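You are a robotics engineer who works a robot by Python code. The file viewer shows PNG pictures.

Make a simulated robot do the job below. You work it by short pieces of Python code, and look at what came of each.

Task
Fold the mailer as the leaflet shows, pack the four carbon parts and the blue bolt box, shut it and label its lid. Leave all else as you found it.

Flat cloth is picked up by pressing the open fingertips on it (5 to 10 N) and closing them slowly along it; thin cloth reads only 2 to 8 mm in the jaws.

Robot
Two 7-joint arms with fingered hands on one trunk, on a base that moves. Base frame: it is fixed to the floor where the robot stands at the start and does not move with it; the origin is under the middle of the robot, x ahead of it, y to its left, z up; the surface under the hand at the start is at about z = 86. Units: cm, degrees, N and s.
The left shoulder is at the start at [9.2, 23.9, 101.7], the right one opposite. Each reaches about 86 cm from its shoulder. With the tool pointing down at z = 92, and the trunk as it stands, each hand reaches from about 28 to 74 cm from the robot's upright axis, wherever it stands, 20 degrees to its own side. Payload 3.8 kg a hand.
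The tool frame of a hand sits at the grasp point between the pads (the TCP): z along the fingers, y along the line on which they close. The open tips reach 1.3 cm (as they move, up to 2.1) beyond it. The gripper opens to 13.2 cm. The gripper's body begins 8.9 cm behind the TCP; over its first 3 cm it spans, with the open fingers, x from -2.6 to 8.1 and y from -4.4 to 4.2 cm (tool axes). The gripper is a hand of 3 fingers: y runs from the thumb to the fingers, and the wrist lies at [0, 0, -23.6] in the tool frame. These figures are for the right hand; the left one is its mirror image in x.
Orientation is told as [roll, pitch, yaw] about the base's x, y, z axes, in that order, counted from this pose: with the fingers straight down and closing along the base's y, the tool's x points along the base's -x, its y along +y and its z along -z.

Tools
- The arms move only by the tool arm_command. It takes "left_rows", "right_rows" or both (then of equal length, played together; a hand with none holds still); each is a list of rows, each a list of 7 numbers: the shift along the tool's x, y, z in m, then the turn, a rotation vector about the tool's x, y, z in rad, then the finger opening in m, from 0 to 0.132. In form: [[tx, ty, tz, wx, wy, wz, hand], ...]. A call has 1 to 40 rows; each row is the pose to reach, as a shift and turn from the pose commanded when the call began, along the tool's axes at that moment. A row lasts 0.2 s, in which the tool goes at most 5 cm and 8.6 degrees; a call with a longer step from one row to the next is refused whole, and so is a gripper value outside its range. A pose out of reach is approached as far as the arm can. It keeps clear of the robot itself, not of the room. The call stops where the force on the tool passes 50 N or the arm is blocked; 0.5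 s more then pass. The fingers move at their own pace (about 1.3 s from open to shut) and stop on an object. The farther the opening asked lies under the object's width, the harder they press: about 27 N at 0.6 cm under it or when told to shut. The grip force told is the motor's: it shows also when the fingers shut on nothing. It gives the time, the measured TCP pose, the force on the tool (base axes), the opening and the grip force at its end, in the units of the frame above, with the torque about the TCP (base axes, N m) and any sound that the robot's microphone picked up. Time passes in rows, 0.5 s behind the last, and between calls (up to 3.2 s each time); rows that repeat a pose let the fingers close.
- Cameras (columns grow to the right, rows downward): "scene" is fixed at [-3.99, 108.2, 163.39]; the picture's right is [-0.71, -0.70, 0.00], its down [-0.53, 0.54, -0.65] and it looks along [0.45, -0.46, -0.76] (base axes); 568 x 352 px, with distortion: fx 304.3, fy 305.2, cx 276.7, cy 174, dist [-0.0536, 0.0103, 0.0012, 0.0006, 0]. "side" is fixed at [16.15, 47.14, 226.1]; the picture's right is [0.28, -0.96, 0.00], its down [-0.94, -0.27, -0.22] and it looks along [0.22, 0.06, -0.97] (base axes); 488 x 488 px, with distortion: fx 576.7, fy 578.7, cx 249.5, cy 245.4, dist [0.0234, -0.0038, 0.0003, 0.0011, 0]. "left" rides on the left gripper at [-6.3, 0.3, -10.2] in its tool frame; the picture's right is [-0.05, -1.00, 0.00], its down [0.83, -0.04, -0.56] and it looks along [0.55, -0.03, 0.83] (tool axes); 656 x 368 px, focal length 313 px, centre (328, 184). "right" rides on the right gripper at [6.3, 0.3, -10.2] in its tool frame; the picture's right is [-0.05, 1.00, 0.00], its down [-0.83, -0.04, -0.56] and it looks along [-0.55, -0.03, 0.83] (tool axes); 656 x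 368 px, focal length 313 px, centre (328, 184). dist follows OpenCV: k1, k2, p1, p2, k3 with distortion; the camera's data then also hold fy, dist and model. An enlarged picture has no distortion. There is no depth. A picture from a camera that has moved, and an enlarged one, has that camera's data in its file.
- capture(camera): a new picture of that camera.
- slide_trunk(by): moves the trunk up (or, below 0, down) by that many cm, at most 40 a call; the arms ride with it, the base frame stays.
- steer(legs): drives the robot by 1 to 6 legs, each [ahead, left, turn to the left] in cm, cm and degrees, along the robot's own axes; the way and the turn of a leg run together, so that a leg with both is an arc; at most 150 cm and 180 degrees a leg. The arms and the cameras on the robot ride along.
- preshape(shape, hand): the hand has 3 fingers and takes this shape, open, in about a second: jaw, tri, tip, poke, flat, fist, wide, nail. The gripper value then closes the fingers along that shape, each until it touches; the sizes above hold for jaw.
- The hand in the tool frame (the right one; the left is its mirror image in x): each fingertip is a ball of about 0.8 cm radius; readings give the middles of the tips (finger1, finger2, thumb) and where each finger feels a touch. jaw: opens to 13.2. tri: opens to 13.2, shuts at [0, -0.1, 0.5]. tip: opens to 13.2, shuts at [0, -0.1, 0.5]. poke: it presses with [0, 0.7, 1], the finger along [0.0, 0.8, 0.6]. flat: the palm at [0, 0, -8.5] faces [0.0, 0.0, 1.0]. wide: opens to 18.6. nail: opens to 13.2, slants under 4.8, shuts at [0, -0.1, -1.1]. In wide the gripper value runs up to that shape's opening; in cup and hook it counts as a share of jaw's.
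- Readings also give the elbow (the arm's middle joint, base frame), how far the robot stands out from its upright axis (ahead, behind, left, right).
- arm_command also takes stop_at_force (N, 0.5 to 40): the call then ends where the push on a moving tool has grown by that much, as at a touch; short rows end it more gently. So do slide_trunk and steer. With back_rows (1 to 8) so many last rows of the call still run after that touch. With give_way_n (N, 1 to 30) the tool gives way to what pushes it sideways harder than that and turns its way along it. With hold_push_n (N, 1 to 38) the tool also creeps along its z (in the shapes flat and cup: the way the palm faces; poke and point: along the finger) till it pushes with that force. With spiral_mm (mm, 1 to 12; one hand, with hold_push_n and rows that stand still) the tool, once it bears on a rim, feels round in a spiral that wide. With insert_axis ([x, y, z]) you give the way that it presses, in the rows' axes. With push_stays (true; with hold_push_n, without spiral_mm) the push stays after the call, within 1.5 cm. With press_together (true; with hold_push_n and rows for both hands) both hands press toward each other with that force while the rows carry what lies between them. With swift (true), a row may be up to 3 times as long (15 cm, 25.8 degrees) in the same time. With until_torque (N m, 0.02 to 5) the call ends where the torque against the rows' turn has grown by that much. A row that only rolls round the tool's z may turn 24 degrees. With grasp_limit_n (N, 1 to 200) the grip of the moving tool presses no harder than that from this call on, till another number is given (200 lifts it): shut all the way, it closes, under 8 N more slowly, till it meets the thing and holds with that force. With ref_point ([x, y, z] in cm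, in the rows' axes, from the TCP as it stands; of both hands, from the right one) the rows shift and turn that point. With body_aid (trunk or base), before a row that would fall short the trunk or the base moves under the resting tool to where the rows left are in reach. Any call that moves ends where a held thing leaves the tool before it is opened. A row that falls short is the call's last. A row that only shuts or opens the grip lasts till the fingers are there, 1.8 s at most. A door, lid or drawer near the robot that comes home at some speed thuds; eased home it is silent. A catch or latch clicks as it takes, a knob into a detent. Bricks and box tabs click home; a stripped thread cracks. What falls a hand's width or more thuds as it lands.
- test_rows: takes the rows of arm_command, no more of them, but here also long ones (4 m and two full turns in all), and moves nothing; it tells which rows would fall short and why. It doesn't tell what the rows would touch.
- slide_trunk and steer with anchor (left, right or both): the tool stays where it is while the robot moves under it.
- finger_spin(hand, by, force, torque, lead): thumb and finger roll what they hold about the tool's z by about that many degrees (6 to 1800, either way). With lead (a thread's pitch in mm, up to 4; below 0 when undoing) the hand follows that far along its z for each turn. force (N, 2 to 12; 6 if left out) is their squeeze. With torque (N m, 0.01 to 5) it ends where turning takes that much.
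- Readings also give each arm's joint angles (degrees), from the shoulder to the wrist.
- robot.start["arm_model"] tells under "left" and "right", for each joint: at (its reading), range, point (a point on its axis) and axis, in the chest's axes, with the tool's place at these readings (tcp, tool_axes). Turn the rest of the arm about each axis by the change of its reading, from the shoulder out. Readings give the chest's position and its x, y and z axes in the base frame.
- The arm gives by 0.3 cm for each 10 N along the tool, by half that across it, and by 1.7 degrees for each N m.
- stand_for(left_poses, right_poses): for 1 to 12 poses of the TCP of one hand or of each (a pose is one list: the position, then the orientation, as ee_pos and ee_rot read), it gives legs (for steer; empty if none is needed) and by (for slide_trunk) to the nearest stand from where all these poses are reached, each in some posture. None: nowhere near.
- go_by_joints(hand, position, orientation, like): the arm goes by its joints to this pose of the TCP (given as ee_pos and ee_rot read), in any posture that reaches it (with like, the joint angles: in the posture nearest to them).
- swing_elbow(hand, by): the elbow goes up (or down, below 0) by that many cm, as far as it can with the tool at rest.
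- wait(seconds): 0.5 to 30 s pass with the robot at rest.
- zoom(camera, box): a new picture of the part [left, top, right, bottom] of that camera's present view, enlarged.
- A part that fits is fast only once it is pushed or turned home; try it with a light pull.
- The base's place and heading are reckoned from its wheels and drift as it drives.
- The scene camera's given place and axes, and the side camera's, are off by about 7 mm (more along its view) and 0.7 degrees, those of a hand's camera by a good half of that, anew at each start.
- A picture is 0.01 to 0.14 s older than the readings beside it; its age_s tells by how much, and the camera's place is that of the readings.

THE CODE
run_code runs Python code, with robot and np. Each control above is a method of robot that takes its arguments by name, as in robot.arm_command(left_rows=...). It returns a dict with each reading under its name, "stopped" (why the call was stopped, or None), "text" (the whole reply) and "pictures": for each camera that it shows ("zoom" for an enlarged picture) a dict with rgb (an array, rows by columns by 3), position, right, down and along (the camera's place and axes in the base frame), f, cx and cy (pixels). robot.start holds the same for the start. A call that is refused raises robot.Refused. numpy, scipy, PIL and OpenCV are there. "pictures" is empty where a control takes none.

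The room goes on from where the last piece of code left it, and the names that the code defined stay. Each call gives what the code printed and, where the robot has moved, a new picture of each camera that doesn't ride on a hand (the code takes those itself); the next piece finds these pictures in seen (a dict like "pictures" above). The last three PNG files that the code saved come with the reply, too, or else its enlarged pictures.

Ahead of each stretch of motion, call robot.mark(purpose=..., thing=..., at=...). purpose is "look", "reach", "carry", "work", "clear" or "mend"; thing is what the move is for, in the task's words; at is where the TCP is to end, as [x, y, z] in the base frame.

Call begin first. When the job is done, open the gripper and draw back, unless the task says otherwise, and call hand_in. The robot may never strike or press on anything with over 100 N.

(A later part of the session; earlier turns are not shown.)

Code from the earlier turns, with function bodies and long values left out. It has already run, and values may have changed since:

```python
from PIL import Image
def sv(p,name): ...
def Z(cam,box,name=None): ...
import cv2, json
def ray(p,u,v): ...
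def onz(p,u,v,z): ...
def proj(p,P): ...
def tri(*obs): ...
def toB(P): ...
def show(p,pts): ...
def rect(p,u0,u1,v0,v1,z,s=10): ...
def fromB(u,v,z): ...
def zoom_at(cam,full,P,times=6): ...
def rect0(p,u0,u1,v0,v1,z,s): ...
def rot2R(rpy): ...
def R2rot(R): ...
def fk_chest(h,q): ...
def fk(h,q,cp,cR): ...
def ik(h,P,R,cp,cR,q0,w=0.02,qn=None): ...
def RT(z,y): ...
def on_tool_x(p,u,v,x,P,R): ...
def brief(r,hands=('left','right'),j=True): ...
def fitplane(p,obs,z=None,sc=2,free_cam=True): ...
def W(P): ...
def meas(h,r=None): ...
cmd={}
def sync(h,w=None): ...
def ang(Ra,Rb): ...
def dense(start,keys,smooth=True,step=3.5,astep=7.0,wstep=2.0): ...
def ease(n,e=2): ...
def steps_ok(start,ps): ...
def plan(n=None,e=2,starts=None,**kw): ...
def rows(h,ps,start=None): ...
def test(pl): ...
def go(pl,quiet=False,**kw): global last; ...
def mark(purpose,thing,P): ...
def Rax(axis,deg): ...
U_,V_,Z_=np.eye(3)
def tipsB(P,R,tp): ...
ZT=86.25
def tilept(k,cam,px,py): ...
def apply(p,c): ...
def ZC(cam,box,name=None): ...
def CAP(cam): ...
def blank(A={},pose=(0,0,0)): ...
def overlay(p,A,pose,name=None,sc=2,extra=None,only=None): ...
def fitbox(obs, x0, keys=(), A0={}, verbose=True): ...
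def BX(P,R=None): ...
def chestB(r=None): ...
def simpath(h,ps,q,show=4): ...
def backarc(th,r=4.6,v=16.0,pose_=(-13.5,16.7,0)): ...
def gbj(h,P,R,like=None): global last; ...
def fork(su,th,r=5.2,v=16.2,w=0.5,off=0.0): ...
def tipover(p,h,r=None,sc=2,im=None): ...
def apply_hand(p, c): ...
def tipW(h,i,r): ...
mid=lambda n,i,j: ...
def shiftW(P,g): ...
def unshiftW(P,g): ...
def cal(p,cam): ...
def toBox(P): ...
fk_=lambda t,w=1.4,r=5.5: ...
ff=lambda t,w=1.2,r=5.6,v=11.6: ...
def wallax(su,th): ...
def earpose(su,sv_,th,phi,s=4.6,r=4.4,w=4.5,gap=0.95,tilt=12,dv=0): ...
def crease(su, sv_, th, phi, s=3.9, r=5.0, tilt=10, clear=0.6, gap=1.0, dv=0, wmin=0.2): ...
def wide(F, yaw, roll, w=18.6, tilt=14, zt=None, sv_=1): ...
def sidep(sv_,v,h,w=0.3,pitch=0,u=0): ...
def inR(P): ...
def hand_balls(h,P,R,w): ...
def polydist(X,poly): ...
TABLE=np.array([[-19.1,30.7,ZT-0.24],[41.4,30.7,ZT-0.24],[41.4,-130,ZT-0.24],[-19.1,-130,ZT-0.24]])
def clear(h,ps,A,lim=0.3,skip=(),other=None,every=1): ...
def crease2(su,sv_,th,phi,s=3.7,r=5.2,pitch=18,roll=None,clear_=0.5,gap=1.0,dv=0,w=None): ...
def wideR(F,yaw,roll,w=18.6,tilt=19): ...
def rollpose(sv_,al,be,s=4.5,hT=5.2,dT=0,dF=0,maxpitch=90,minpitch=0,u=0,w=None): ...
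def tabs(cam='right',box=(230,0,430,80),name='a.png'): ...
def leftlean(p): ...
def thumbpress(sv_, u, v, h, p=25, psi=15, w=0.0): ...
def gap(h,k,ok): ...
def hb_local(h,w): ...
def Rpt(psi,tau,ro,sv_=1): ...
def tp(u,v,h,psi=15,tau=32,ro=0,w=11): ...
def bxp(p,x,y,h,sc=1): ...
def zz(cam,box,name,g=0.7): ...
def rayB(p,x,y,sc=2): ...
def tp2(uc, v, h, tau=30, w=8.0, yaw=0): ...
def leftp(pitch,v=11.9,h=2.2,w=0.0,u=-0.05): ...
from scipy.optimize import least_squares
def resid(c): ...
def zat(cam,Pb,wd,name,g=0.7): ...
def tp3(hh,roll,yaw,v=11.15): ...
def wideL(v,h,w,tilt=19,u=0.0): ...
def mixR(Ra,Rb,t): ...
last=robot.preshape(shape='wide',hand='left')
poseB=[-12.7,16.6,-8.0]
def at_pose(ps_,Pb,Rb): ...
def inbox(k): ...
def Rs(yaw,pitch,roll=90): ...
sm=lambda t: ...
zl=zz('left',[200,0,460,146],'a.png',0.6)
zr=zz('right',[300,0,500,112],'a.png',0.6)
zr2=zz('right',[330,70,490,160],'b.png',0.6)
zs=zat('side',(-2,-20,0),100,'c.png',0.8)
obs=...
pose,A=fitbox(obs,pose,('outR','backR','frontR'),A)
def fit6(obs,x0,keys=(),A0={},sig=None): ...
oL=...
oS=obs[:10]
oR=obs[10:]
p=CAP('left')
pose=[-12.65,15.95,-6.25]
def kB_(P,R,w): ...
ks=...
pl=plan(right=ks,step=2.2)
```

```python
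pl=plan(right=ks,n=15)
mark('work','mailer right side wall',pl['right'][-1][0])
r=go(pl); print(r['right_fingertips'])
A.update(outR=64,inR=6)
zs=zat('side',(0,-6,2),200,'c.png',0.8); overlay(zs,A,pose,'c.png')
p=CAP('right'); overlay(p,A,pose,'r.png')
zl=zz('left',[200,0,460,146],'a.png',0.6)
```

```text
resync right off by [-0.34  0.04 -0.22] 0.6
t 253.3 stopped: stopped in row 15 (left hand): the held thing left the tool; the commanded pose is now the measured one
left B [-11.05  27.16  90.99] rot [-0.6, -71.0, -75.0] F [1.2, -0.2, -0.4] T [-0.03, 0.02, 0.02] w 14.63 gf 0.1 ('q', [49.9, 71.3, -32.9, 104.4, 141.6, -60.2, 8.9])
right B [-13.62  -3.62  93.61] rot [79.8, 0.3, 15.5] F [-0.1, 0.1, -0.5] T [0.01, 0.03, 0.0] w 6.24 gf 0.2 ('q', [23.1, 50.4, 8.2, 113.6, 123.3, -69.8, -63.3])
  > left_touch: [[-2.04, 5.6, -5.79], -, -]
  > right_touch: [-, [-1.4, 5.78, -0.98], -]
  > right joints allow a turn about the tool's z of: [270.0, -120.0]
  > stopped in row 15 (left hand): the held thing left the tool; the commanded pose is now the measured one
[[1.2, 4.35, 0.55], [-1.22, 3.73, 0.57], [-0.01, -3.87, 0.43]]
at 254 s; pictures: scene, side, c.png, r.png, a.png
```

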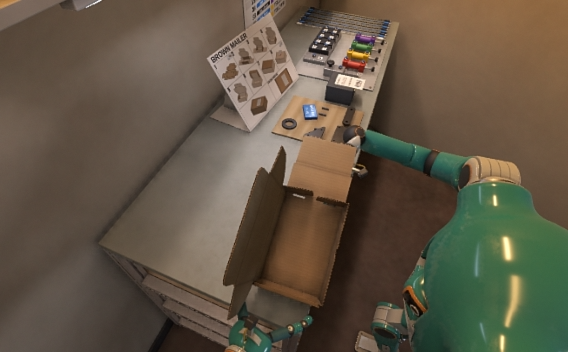

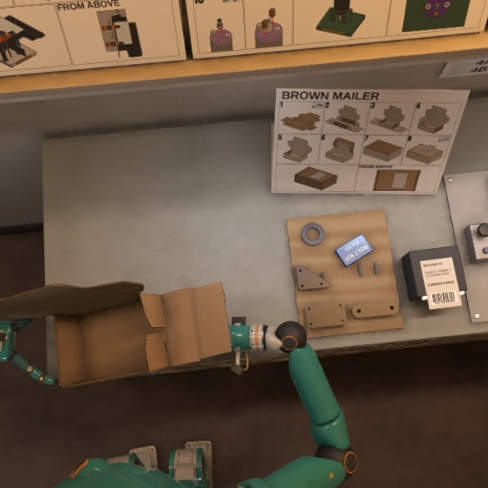

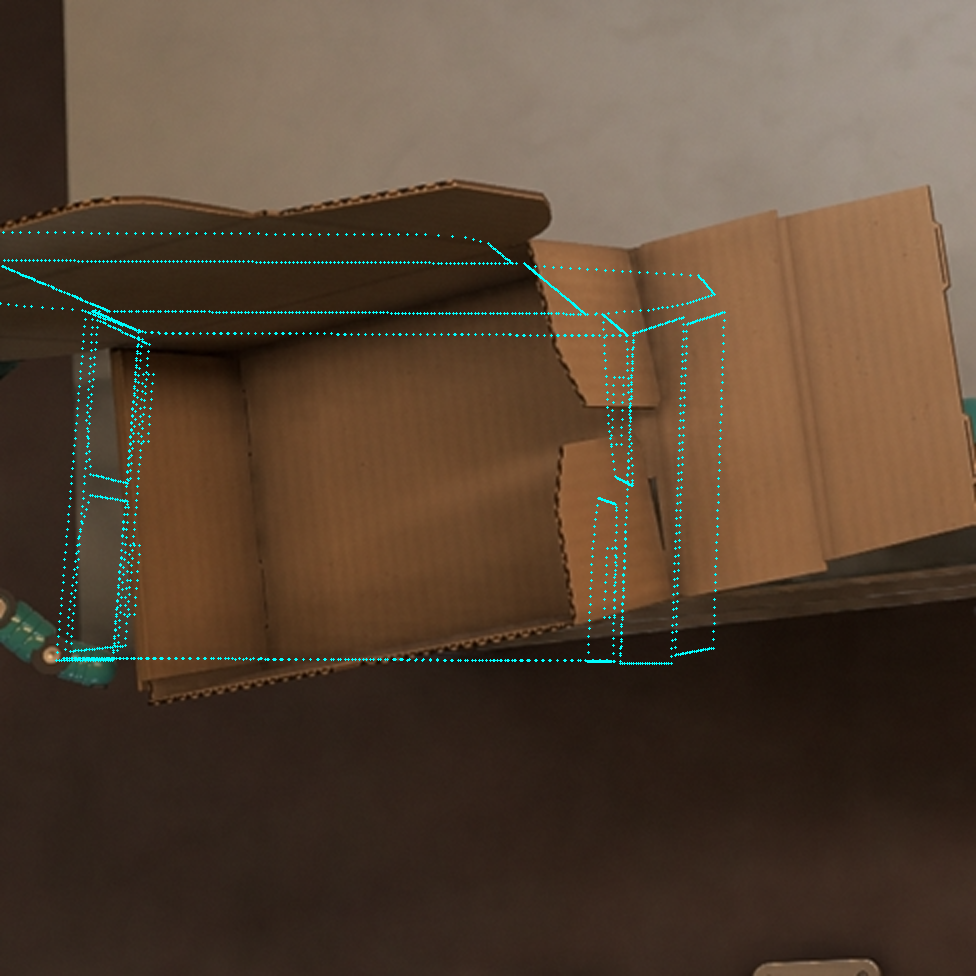

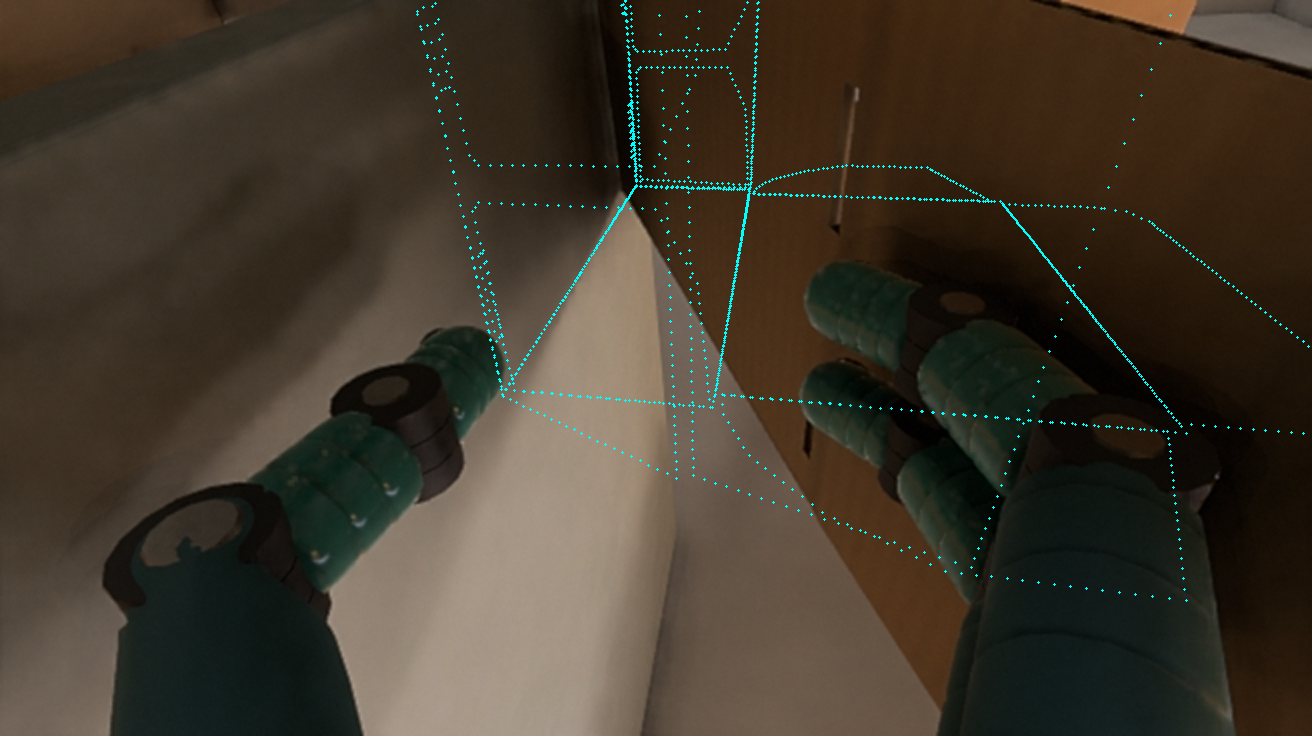

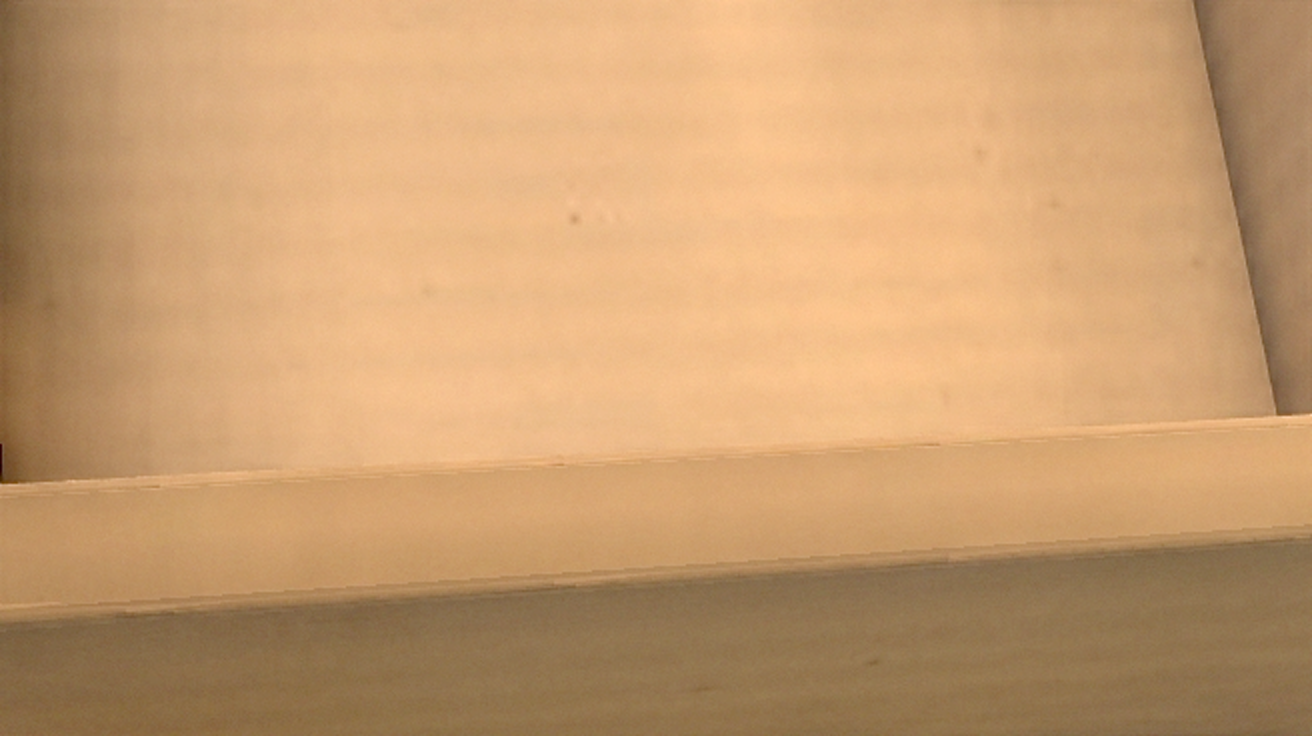

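```python
zs=zat('side',(2,-10,8),130,'c.png',0.8)
zc=zat('scene',(0,-2,8),190,'b.png',0.8)
p=CAP('left'); Image.fromarray(p['rgb']).resize((1312,736)).save('l2.png'); pL=p
```

```text
at 254 s; pictures: c.png, b.png, l2.png
```

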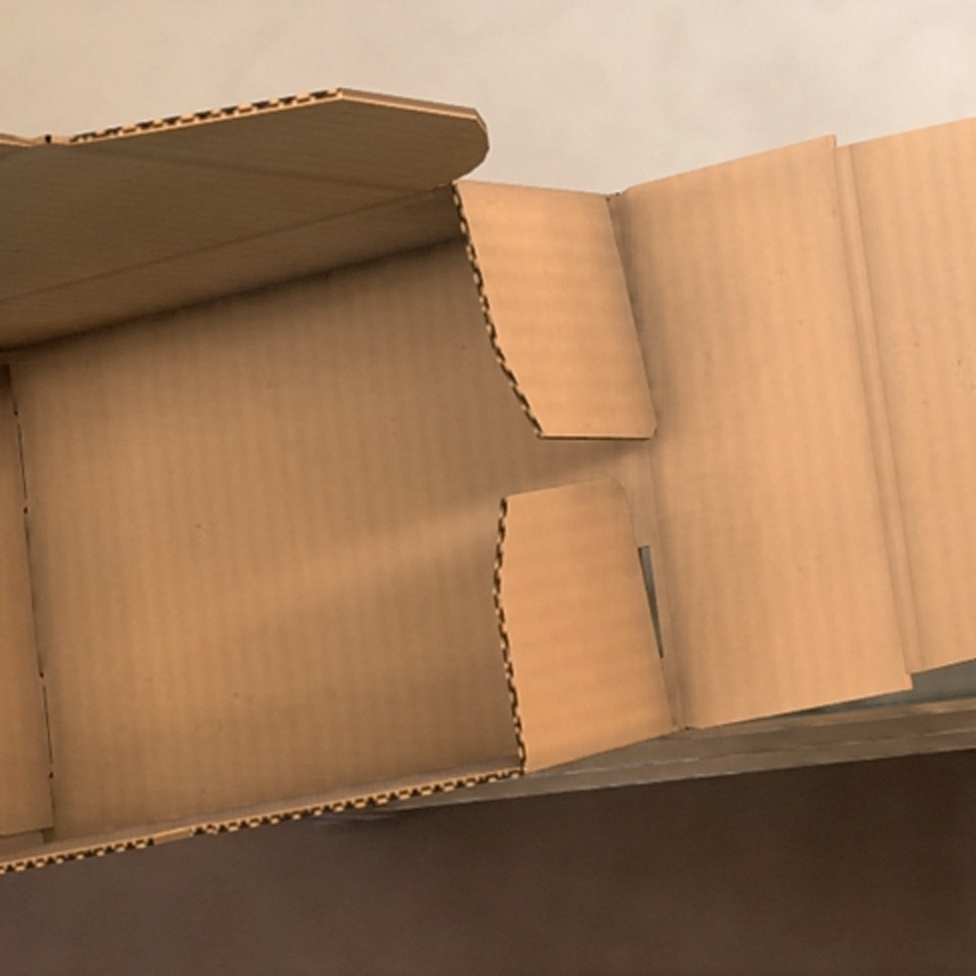

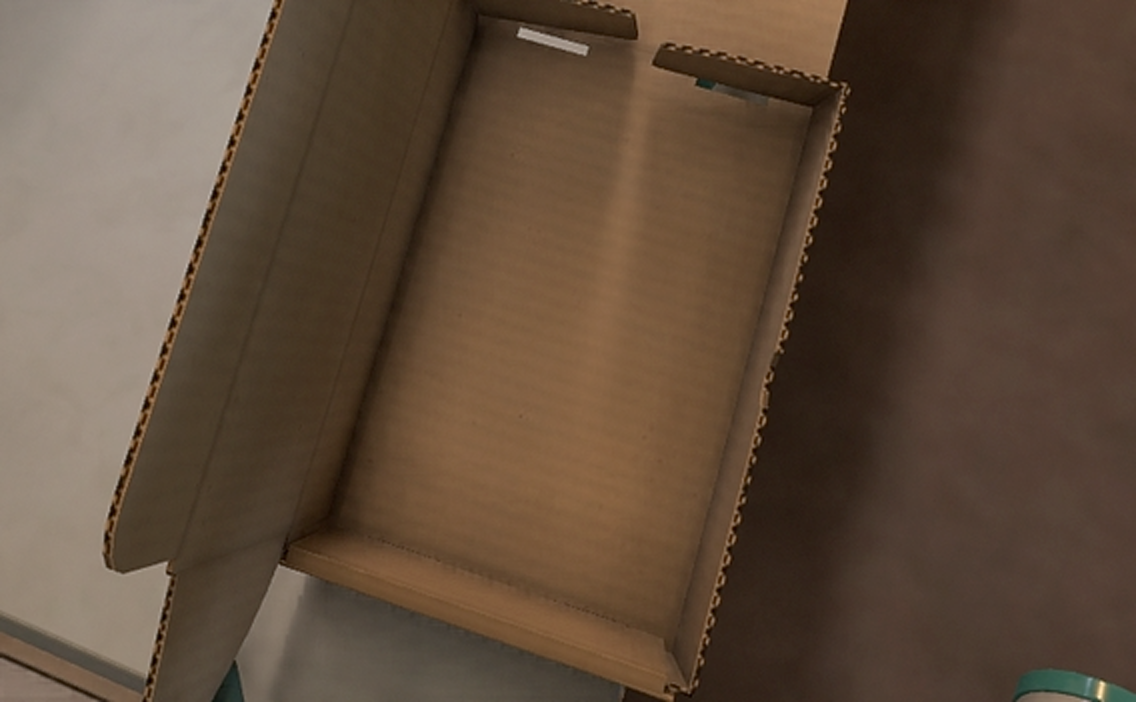

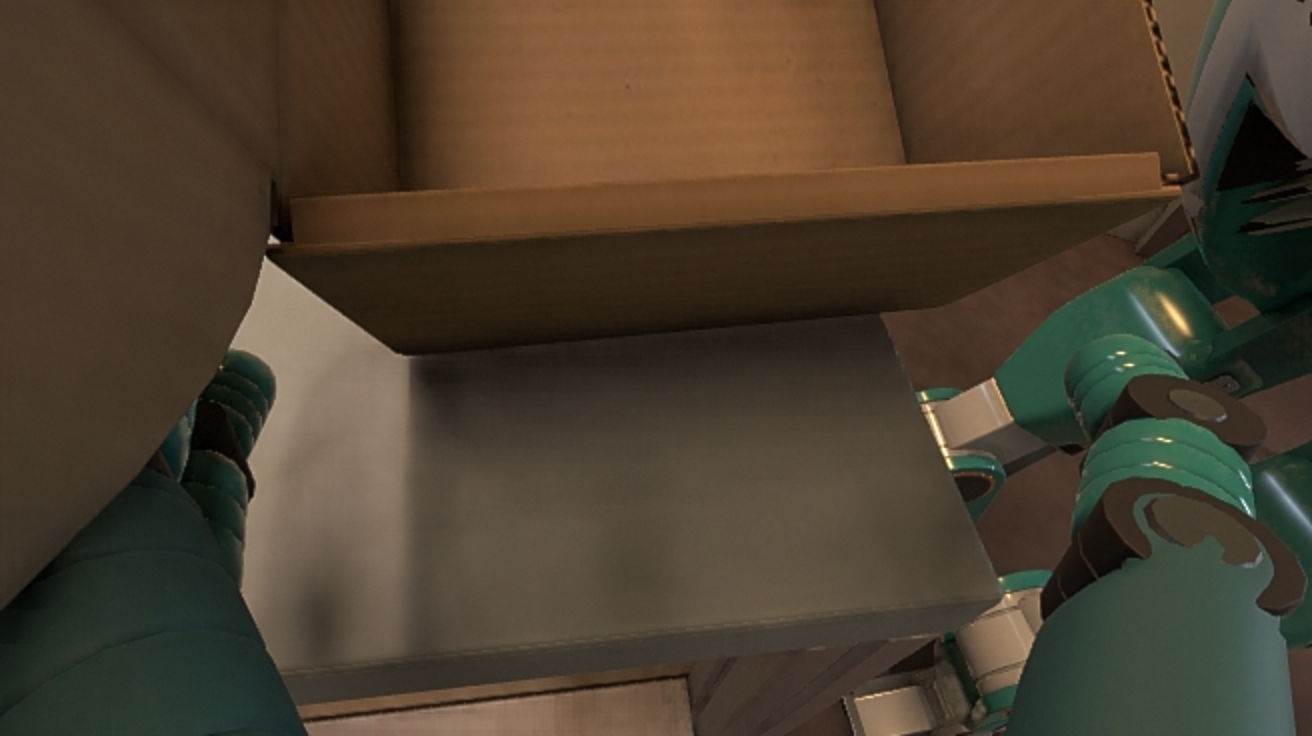

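```python
def fit6(obs,x0,keys=(),A0={},reg=0.02):
    def pt(m,n,i):
        if n=='box': return np.array([i[0],i[1],ZT+i[2]])
        return m[n][i[0]]*(1-i[2])+m[n][i[1]]*i[2] if isinstance(i,tuple) else m[n][i]
    x0=np.r_[x0,np.zeros(6-len(x0))]
    def f(x):
        A_=dict(A0); A_.update(dict(zip(keys,x[6:]))); m=blank(A_,(0,0,0))
        Rm=Rax(Z_,x[2])@Rax(U_,x[3])@Rax(V_,x[4]); o=np.array([x[0],x[1],ZT+x[5]]); res=[]
        for p,n,i,a,b,sc in obs:
            X=W(o+Rm@(pt(m,n,i)-ZT*Z_)); res.append(((proj(p,X)+.5)*sc-.5-np.array([a,b]))/(p['f']*sc)*np.linalg.norm(X-p['position']))
        return np.r_[np.concatenate(res),(x[6:]-np.array([A0.get(k,0) for k in keys]))*0.002,(x[3:5]-x0[3:5])*reg,(x[5]-x0[5])*reg*5]
    s=least_squares(f,np.r_[x0,[A0.get(k,0) for k in keys]],loss='soft_l1',f_scale=0.2)
    print('pose',s.x[:3].round(2),'about u',s.x[3].round(2),'about v',s.x[4].round(2),'dz',s.x[5].round(2),{k:round(float(v),1) for k,v in zip(keys,s.x[6:])},'res cm',np.linalg.norm(s.fun[:2*len(obs)].reshape(-1,2),axis=1).round(2))
    return s.x
obs=[(zs,'outR',1,834,136,2),(zs,'outR',2,912,688,2),(zs,'outR',3,678,730,2),(zs,'outR',0,615,196,2),(zs,'front',2,522,772,2),(zs,'back',2,454,182,2),(zs,'backR',3,540,435,2),(zs,'frontR',3,505,497,2),(zs,'backR',2,655,432,2),(zs,'box',(-7.3,11.5,0.2),52,828,2),
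(zc,'front',2,846,85,2),(zc,'front',1,693,692,2),(zc,'box',(5.86,-11.42,0),517,37,2),(zc,'box',(2.52,-11.42,0),586,55,2),(zc,'backR',3,633,14,2),(zc,'frontR',3,662,45,2),(zc,'outL',1,281,562,2),(zc,'outL',2,672,700,2),
(pL,'outL',1,267,250,2),(pL,'outL',2,1181,191,2),(pL,'outL',0,402,353,2),(pL,'outL',3,944,306,2),(pL,'front',1,1194,177,2)]
x6=fit6(obs,[-12,12,3,-25,0,5],('outR','backR','frontR','front','back'),dict(A,outR=20,inR=0),reg=0.001)
P,R=meas('right'); print('right TCP',P,[ (P+R@np.array(t)).round(1) for t in last['right_fingertips']], P+R@np.array([-1.4,5.78,-0.98]))
Rm=Rax(Z_,x6[2])@Rax(U_,x6[3])@Rax(V_,x6[4]); o6=np.array([x6[0],x6[1],ZT+x6[5]]); print('left edge mid',o6+Rm@np.array([0,12.25,-0.2]),'contact in box',Rm.T@(P+R@np.array([-1.4,5.78,-0.98])-o6))
```

```text
pose [-12.15  11.58   3.25] about u -26.73 about v -0.07 dz 5.4 {'outR': -0.6, 'backR': 82.0, 'frontR': 90.4, 'front': 84.1, 'back': 89.6} res cm [0.1  0.03 0.14 0.07 0.1  0.21 0.11 0.04 0.17 0.07 0.19 0.27 0.23 0.26
 0.04 0.02 0.18 0.05 0.44 0.4  0.33 0.32 0.32]
right TCP [-13.62  -3.62  93.61] [array([-14.6,  -2.2,  97.8]), array([-12.2,  -2.5,  97.2]), array([-13.7,  -3.9,  89.7])] [-12.2   -3.73  99.46]
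left edge mid [-12.76  22.41  85.96] contact in box [ -0.91 -17.16   0.11]
at 254 s; pictures: none, as the robot has not moved
```

```python
Eg=o6+Rm@np.array([0,12.25,-0.1]); yaw6=x6[2]
cen=Eg-Rax(Z_,yaw6)@np.array([0,12.25,0]); pose=[cen[0],cen[1],yaw6]; print(pose)
def tilted(Pb,phi):  # box point -> T, box tipped by phi about its left bottom edge
    q=np.array(Pb,float)-[0,12.25,-0.1]; return BX(Rax(U_,-phi)@q+[0,12.25,-0.1])
def blank_t(A_,phi):
    m=blank(A_,(0,0,0)); return {n:np.array([tilted(p_-ZT*Z_,phi) for p_ in P_]) for n,P_ in m.items() if not n.startswith('slot')}
def clear_m(h,k,m,lim=0.6,skip=()):
    B=hand_balls(h,*k); X=np.array([b[1] for b in B]); rr=np.array([b[2] for b in B]); hits=[]
    for n,poly in list(m.items())+[('table',TABLE)]:
        if n in skip: continue
        d=polydist(X,poly)-rr; j=d.argmin()
        if d[j]<lim: hits.append('%s/%s %.1f'%(n,B[j][0],d[j]))
    return hits
def holdL(C_,pitch=68,w=4.0,yaw=None):
    # left hand pointing -v/down, thumb and lower finger tips on one level; C_ = middle between those tip centres (T)
    th=np.array([0,-(w/2+0.87),0.45]); f2=np.array([1.2,w/2+0.8,0.5])
    a=(f2-th)/np.linalg.norm(f2-th); zt=np.array([0,0,1.]); zt-=a*(zt@a); zt/=np.linalg.norm(zt); t=np.radians(pitch)
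    R=RT((0,-np.cos(t),-np.sin(t)),(1,0,0)); R=Rax(V_,-np.degrees(np.arctan2((1.2*np.cos(t)+0.0),w+1.7)))@R
    R=Rax(Z_,pose[2] if yaw is None else yaw)@R
    return [np.array(C_)-R@(th+f2)/2,R,w]
sync('left',14.6); PL,RL,_=cmd['left']
At=dict(A,outR=0,inR=0,front=85,back=88,backR=83)
phi0=26.7; c0=tilted((-0.3,2,1.0),phi0); kH=holdL(tilted((-0.3,2,1.9),phi0))
kL=[(PL+[-0.3,1.6,-1.2],RL,14.6),(PL+[-2,5,-0.3],RL,9),(np.array([-14.3,31,97.]),mixR(RL,kH[1],0.3),4),(np.array([-13.5,21,97.5]),mixR(RL,kH[1],0.75),4),kH]
pl=plan(left=kL); m0=blank_t(At,phi0)
for i,k in enumerate(pl['left']): 
    hts=clear_m('left',k,m0)
    if hts: print(i,k[0].round(1),hts)
print([b[1].round(2) for b in hand_balls('left',*kH) if b[0] in('f1tip','f2tip','thtip')]); test(pl)
```

```text
[np.float64(-12.07287213681437), np.float64(10.224286270168333), np.float64(3.2498021820064418)]
0 [-11.2  28.1  90.1] ['wingL/f1pip 0.4']
[array([-9.73, 12.67, 93.41]), array([-9.79, 14.9 , 92.52]), array([-15.33,  13.47,  92.53])]
14 rows: every row is in reach
left fingertips at the last pose, as now bent (base frame): [[24.1, 82.0, 94.4], [23.2, 84.0, 93.5], [8.4, 75.7, 92.7]]
at 254 s; pictures: scene, side
```

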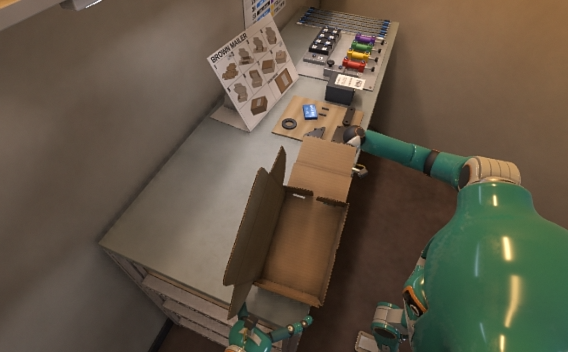

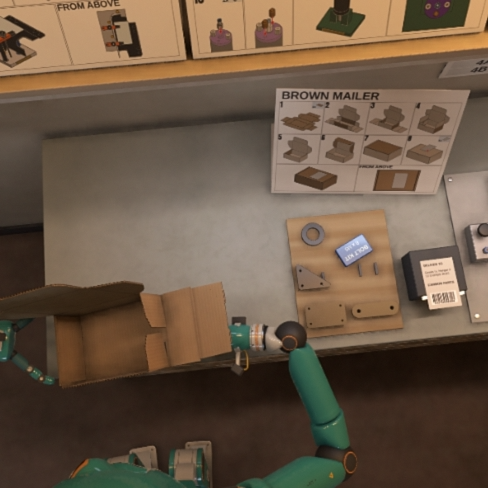

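```python
mark('mend','mailer floor',kH[0])
r=go(pl); print(r['left_fingertips'])
def overlay_m(p,m,name,sc=2):
    im=cv2.resize(p['rgb'],None,fx=sc,fy=sc,interpolation=cv2.INTER_CUBIC).copy()
    for poly in m.values():
        for a,b in zip(poly,np.roll(poly,-1,0)):
            for t in np.linspace(0,1,30):
                X=W(a+(b-a)*t)
                if (X-p['position'])@p['along']>1:
                    q=(proj(p,X)+.5)*sc-.5
                    if np.all(np.abs(q)<5000): cv2.circle(im,(int(round(q[0])),int(round(q[1]))),1,(0,255,255),-1)
    Image.fromarray(im).save(name)
zs=zat('side',(0,-5,8),200,'c.png',0.8); overlay_m(zs,m0,'c.png')
p=CAP('left'); overlay_m(p,m0,'l.png')
```

```text
t 257.8 stopped: None
left B [-12.66  13.62  93.17] rot [4.9, -22.0, -66.2] F [0.0, -0.1, 0.5] T [0.04, 0.03, -0.03] w 4.03 gf 0.0 ('q', [98.3, 52.3, -59.6, 121.3, 86.1, -77.1, 93.4])
right B [-13.62  -3.62  93.61] rot [79.8, 0.3, 15.5] F [0.6, -0.5, -0.3] T [0.01, 0.02, 0.01] w 6.04 gf 0.0 ('q', [23.0, 50.3, 8.0, 113.5, 123.2, -69.9, -63.5])
  > left joints allow a turn about the tool's z of: [260.0, -80.0]
[[-1.26, 2.86, 0.5], [1.19, 2.78, 0.52], [0.0, -2.87, 0.42]]
at 258 s; pictures: scene, side, c.png, l.png
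```

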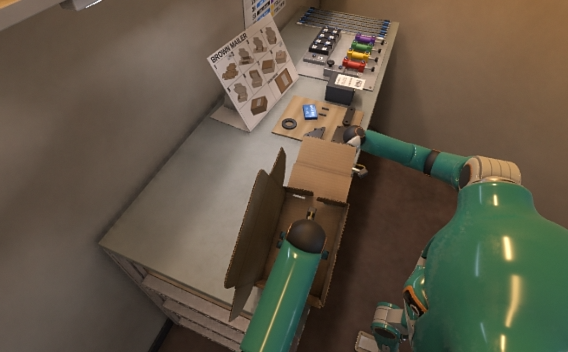

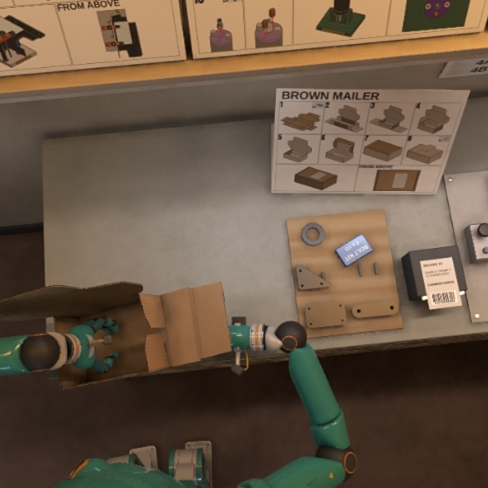

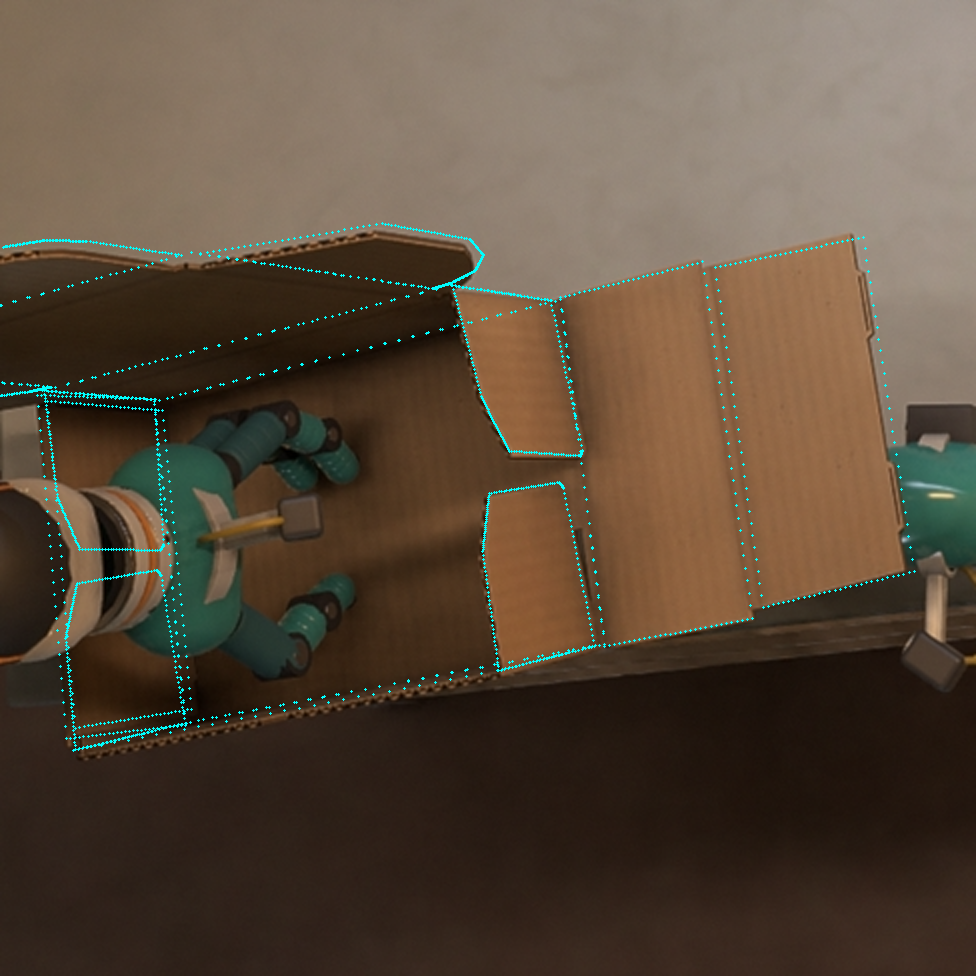

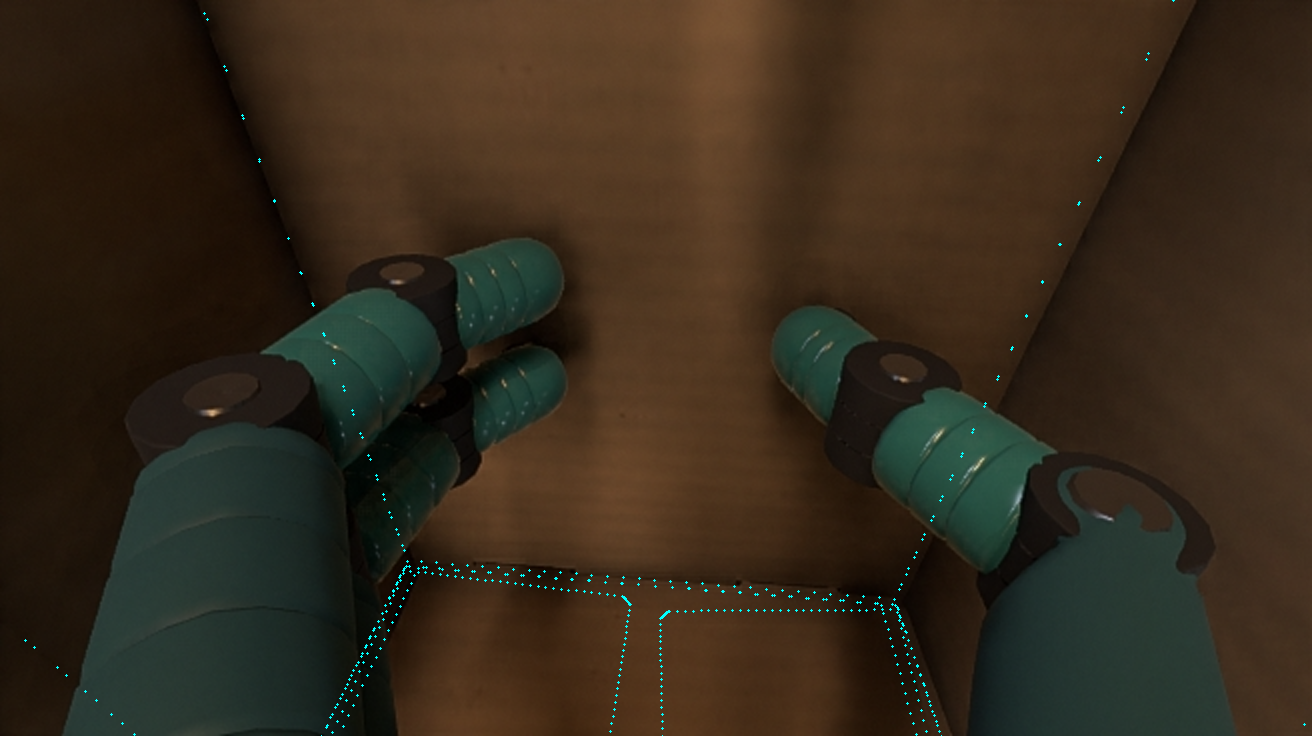

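```python
def alpha_need(k,phi):
    B=hand_balls('right',*k); best=-90
    for n,X,r_ in B:
        q=Rax(U_,phi)@(toBox(X)-[0,12.25,-0.1])+[0,12.25,-0.1]
        d=-q[1]-12.25; hh=q[2]+0.11; L_=np.hypot(d,hh)
        if L_<16.6 and abs(q[0])<8: best=max(best,np.degrees(np.arctan2(hh,d)+np.arcsin(min(1,(r_+0.11)/L_))))
    return best
kR0=cmd['right']; print(alpha_need(kR0,26.7))
kRe=kB_((1.0,-23.6,4.4),Rs(3,20),2.0); print('end',alpha_need(kRe,0),clear_m('right',kRe,{},1.0))
n=16; ts=np.array(ease(n,2)); psL=[];psR=[]
for t in ts:
    hh=1.9-0.95*min(1,t/0.15); phi=phi0*(1-np.clip((t-0.1)/0.9,0,1))
    psL.append(holdL(tilted((-0.3,2,hh+0.25*(1-phi/phi0)),phi)))
    s=np.clip((t-0.18)/0.82,0,1); psR.append([kR0[0]+(kRe[0]-kR0[0])*s+Z_*0.6*np.sin(np.pi*s),mixR(kR0[1],kRe[1],s),6.1+(2-6.1)*s])
    print(round(t,2),round(phi,1),round(alpha_need(psR[-1],phi),1),clear_m('right',psR[-1],{},0.8))
pl={'left':psL,'right':psR}; test(pl)
```

```text
2.125280538633136
end 39.076813306305795 ['table/thpip 0.8']
0.02 26.7 2.3 []
0.07 26.7 2.3 []
0.14 25.4 11.2 []
0.21 23.3 24.3 []
0.29 21.2 26.3 []
0.36 19.1 27.9 []
0.43 17.0 29.2 []
0.5 14.8 30.3 []
0.57 12.7 31.6 []
0.64 10.6 33.0 []
0.71 8.5 34.3 []
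0.79 6.4 35.6 []
0.86 4.2 37.3 []
0.93 2.1 38.8 []
0.98 0.7 38.6 []
1.0 0.0 39.1 ['table/thpip 0.8']
16 rows: every row is in reach
left fingertips at the last pose, as now bent (base frame): [[20.1, 77.6, 88.3], [19.2, 79.6, 87.4], [14.5, 76.2, 87.5]]
right fingertips at the last pose, as now bent (base frame): [[27.5, 56.7, 94.0], [29.7, 57.7, 94.1], [29.6, 54.7, 86.8]]
at 258 s; pictures: scene, side
```

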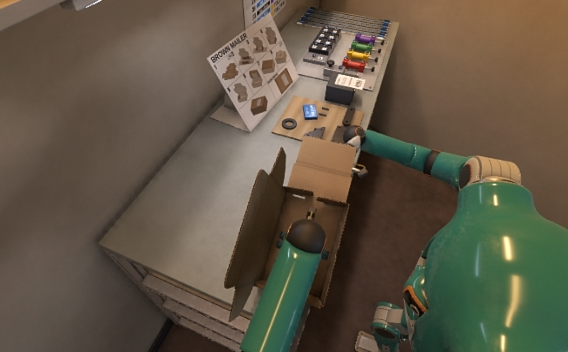

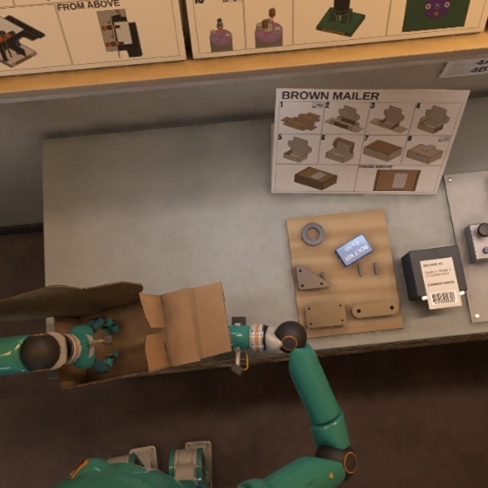

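```python
mark('mend','mailer floor',psL[-1][0])
r=go(pl,grasp_limit_n=200)
r=go({'left':[cmd['left']]*4},hold_push_n=12,push_stays=True)
A.update(outR=36,inR=6,front=85,back=88,backR=84)
zs=zat('side',(0,-12,3),130,'c.png',0.8); 
p=CAP('right'); overlay(p,A,pose,'r.png')
p=CAP('left'); overlay(p,A,pose,'l.png'); pL=p
```

```text
t 261.5 stopped: None
left B [-12.78  11.68  88.24] rot [4.7, -22.1, -66.3] F [-1.9, -0.2, 2.7] T [-0.05, 0.06, -0.03] w 4.02 gf 0.1 ('q', [95.9, 48.5, -64.8, 119.6, 79.3, -73.4, 94.6])
right B [ -9.63 -13.33  90.58] rot [69.9, 0.0, 22.5] F [0.3, -0.3, -1.1] T [0.03, -0.03, 0.0] w 2.11 gf 0.1 ('q', [33.5, 57.6, 6.5, 89.7, 124.9, -90.6, -74.9])
  > left_touch: [-, -, [0.54, -3.43, 1.48]]
  > right_touch: [[1.19, 4.28, -0.58], -, -]
  > left joints allow a turn about the tool's z of: [270.0, -80.0]
  > right joints allow a turn about the tool's z of: [270.0, -100.0]
  resync left off by [-0.27 -0.2  -0.11] 0.3
t 262.6 stopped: None
left B [-12.75  11.63  88.01] rot [5.0, -22.2, -66.3] F [-2.5, 3.0, 12.5] T [0.03, 0.17, -0.06] w 4.1 gf 0.1 ('q', [95.7, 48.1, -65.0, 119.4, 78.8, -73.3, 94.7])
right B [ -9.66 -13.36  90.72] rot [69.9, 0.0, 22.5] F [-0.2, 0.0, 0.7] T [0.04, 0.05, -0.02] w 2.16 gf 0.0 ('q', [33.5, 57.6, 6.5, 89.6, 124.9, -90.6, -74.9])
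  > left_mean force: [-1.62, 2.13, 6.45]
  > left_still pressing with: 12
  > left_touch: [-, [1.57, 2.79, 1.43], [0.49, -3.24, 1.39]]
  > right_mean force: [0.59, -0.45, -0.51]
  > right_touch: [[1.14, 4.19, -0.57], -, -]
  > left joints allow a turn about the tool's z of: [270.0, -80.0]
at 263 s; pictures: scene, side, c.png, r.png, l.png
```

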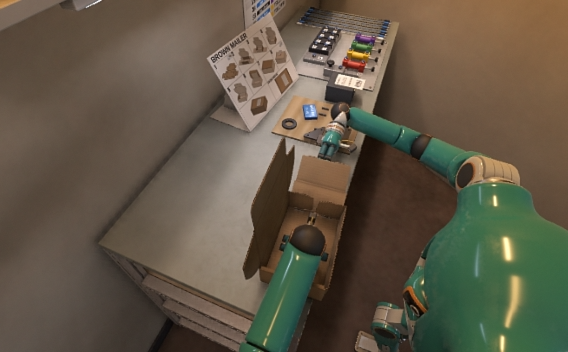

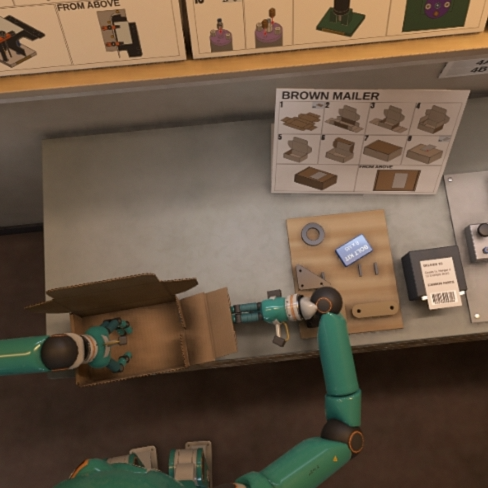

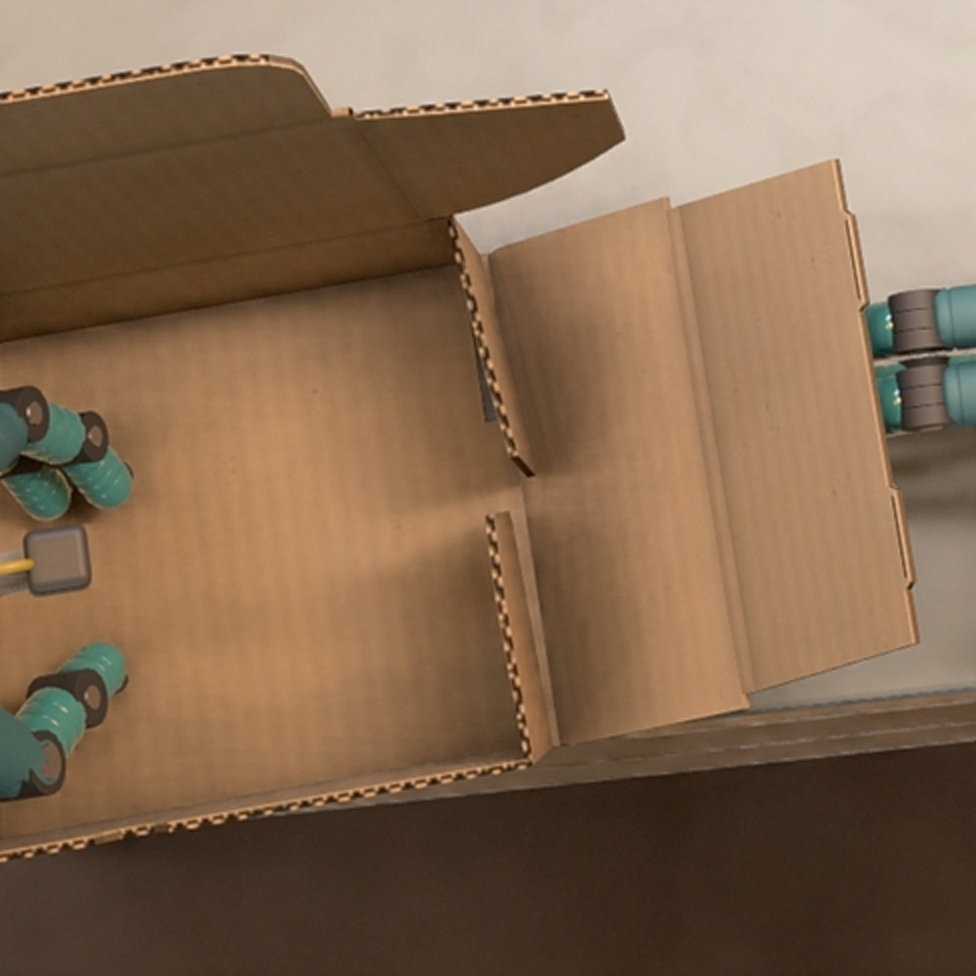

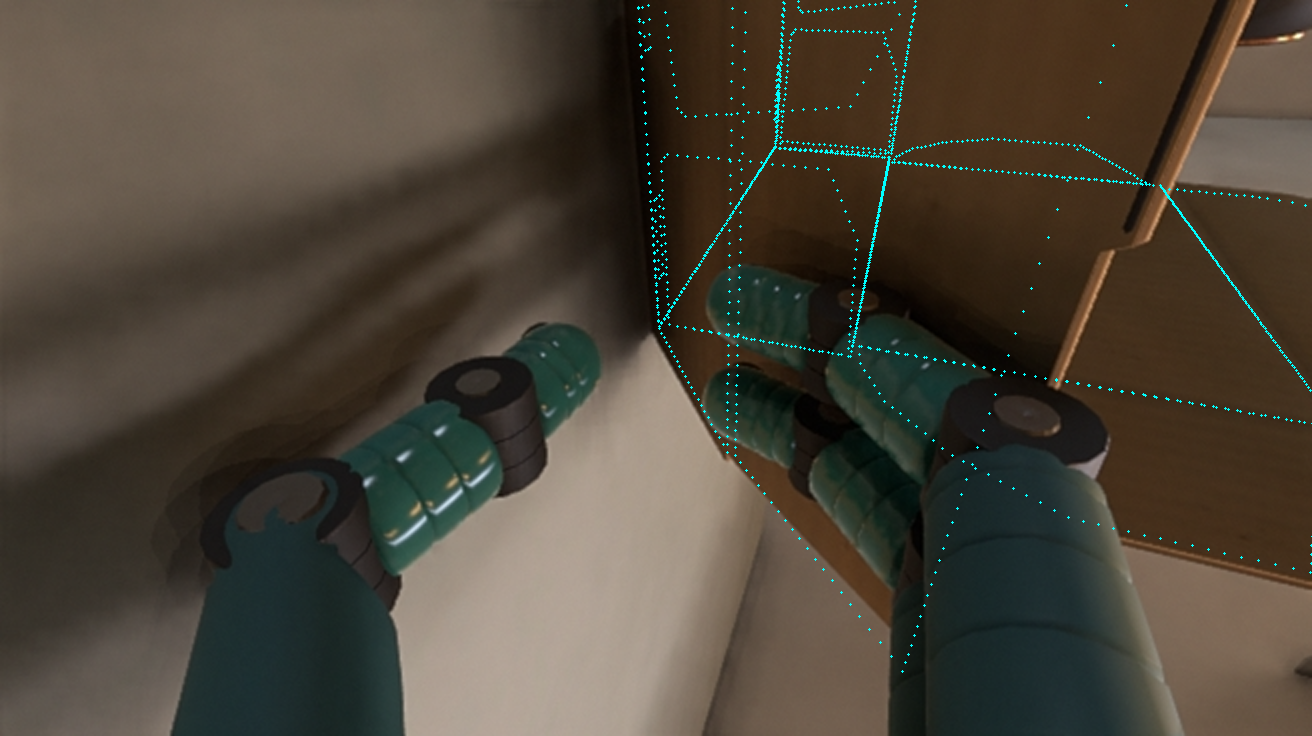

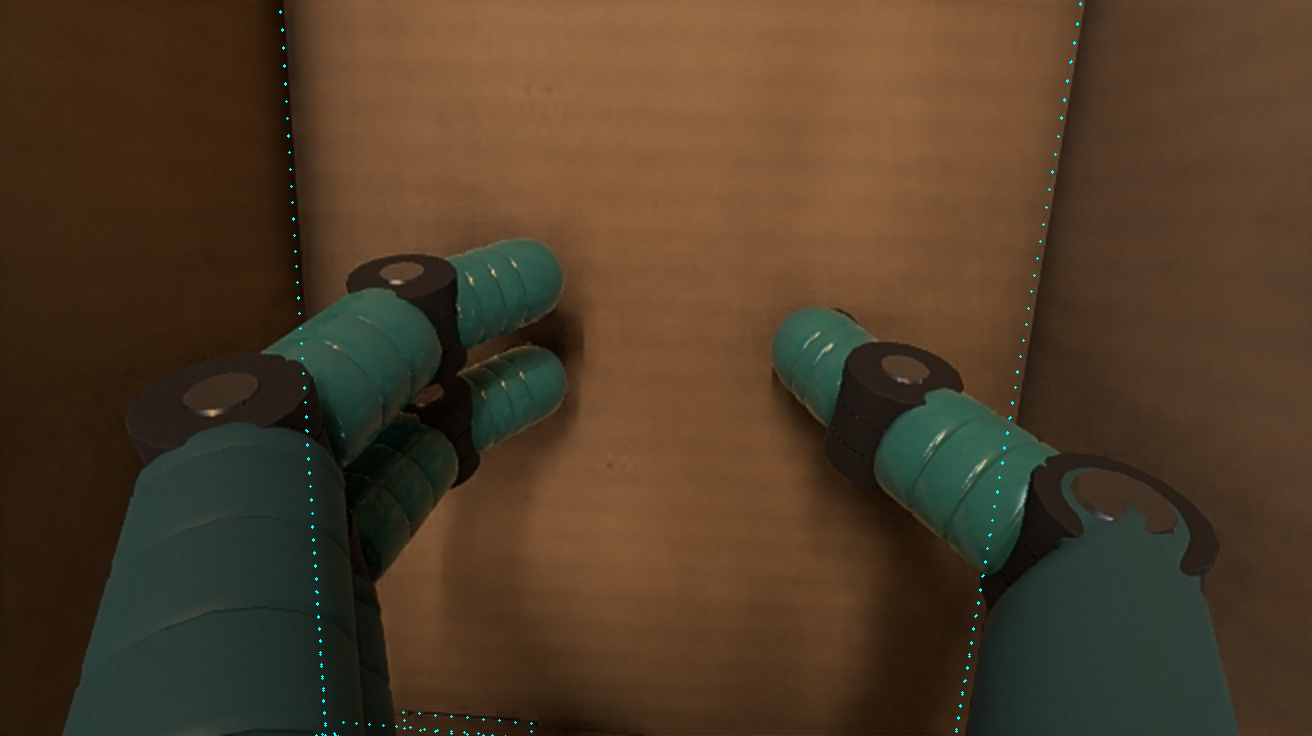

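```python
pR=CAP('right')
obs=[(zs,'outR',1,668,198,2),(zs,'outR',2,748,708,2),(zs,'outR',3,556,745,2),(zs,'outR',0,494,254,2),(zs,'inR',1,836,160,2),(zs,'inR',2,917,643,2),(zs,'front',2,527,764,2),(zs,'back',2,451,217,2),(zs,'backR',3,515,460,2),(zs,'frontR',3,491,514,2),(zs,'wingR',5,608,93,2),(zs,'wingR',4,624,137,2),
(pR,'outR',0,652,335,2),(pR,'outR',1,727,459,2),(pL,'box',(5.86,11.42,0),404,711,2),(pL,'box',(2.52,11.42,0),535,722,2)]
x6=fit6(obs,pose,('outR','inR','backR','frontR','front','back'),A,reg=1.0)
```

```text
pose [-12.16   9.77   3.53] about u 0.13 about v 0.0 dz 0.01 {'outR': 36.8, 'inR': 11.5, 'backR': 83.8, 'frontR': 90.7, 'front': 84.1, 'back': 87.7} res cm [0.02 0.1  0.06 0.2  0.07 0.1  0.05 0.17 0.22 0.01 0.13 0.02 0.16 0.05
 0.33 0.33]
at 263 s; pictures: none, as the robot has not moved
```

```python
pose=[-12.16,9.82,3.5]
ks=[kB_((1.3,-22.0,5.9),Rs(2,17),3.5),rollpose(-1,57,12,minpitch=14,u=1.5)]
pl=plan(right=ks,n=7,e=1); print([clear_m('right',k,{},0.8) for k in pl['right']],[round(alpha_need(k,0)) for k in pl['right']])
mark('work','mailer right side wall',pl['right'][-1][0])
r=go(pl)
zs=zat('side',(0,-12,3),130,'c.png',0.8); zl=zat('left',(4,11.5,0),120,'a.png')
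```

```text
[[], [], [], [], [], [], []] [42, 47, 51, 54, 58, 60, 61]
t 264.5 stopped: None
left B [-12.75  11.53  88.11] rot [4.6, -22.2, -66.4] F [-2.5, 1.6, 11.3] T [-0.04, 0.3, -0.09] w 3.92 gf 0.1 ('q', [95.6, 48.0, -65.0, 119.0, 79.2, -73.2, 94.3])
right B [ -9.2  -10.8   93.31] rot [75.8, 0.0, 25.6] F [0.6, -1.0, 0.4] T [0.04, 0.03, -0.03] w 6.4 gf 0.1 ('q', [37.4, 55.5, 4.7, 88.9, 129.1, -91.2, -73.5])
  > left_still pressing with: 12
  > left_touch: [-, [1.62, 2.77, 1.39], [0.46, -3.15, 1.36]]
  > right_touch: [[1.38, 4.73, 1.36], -, -]
  > right joints allow a turn about the tool's z of: [270.0, -110.0]
at 264 s; pictures: scene, side, c.png, a.png
```

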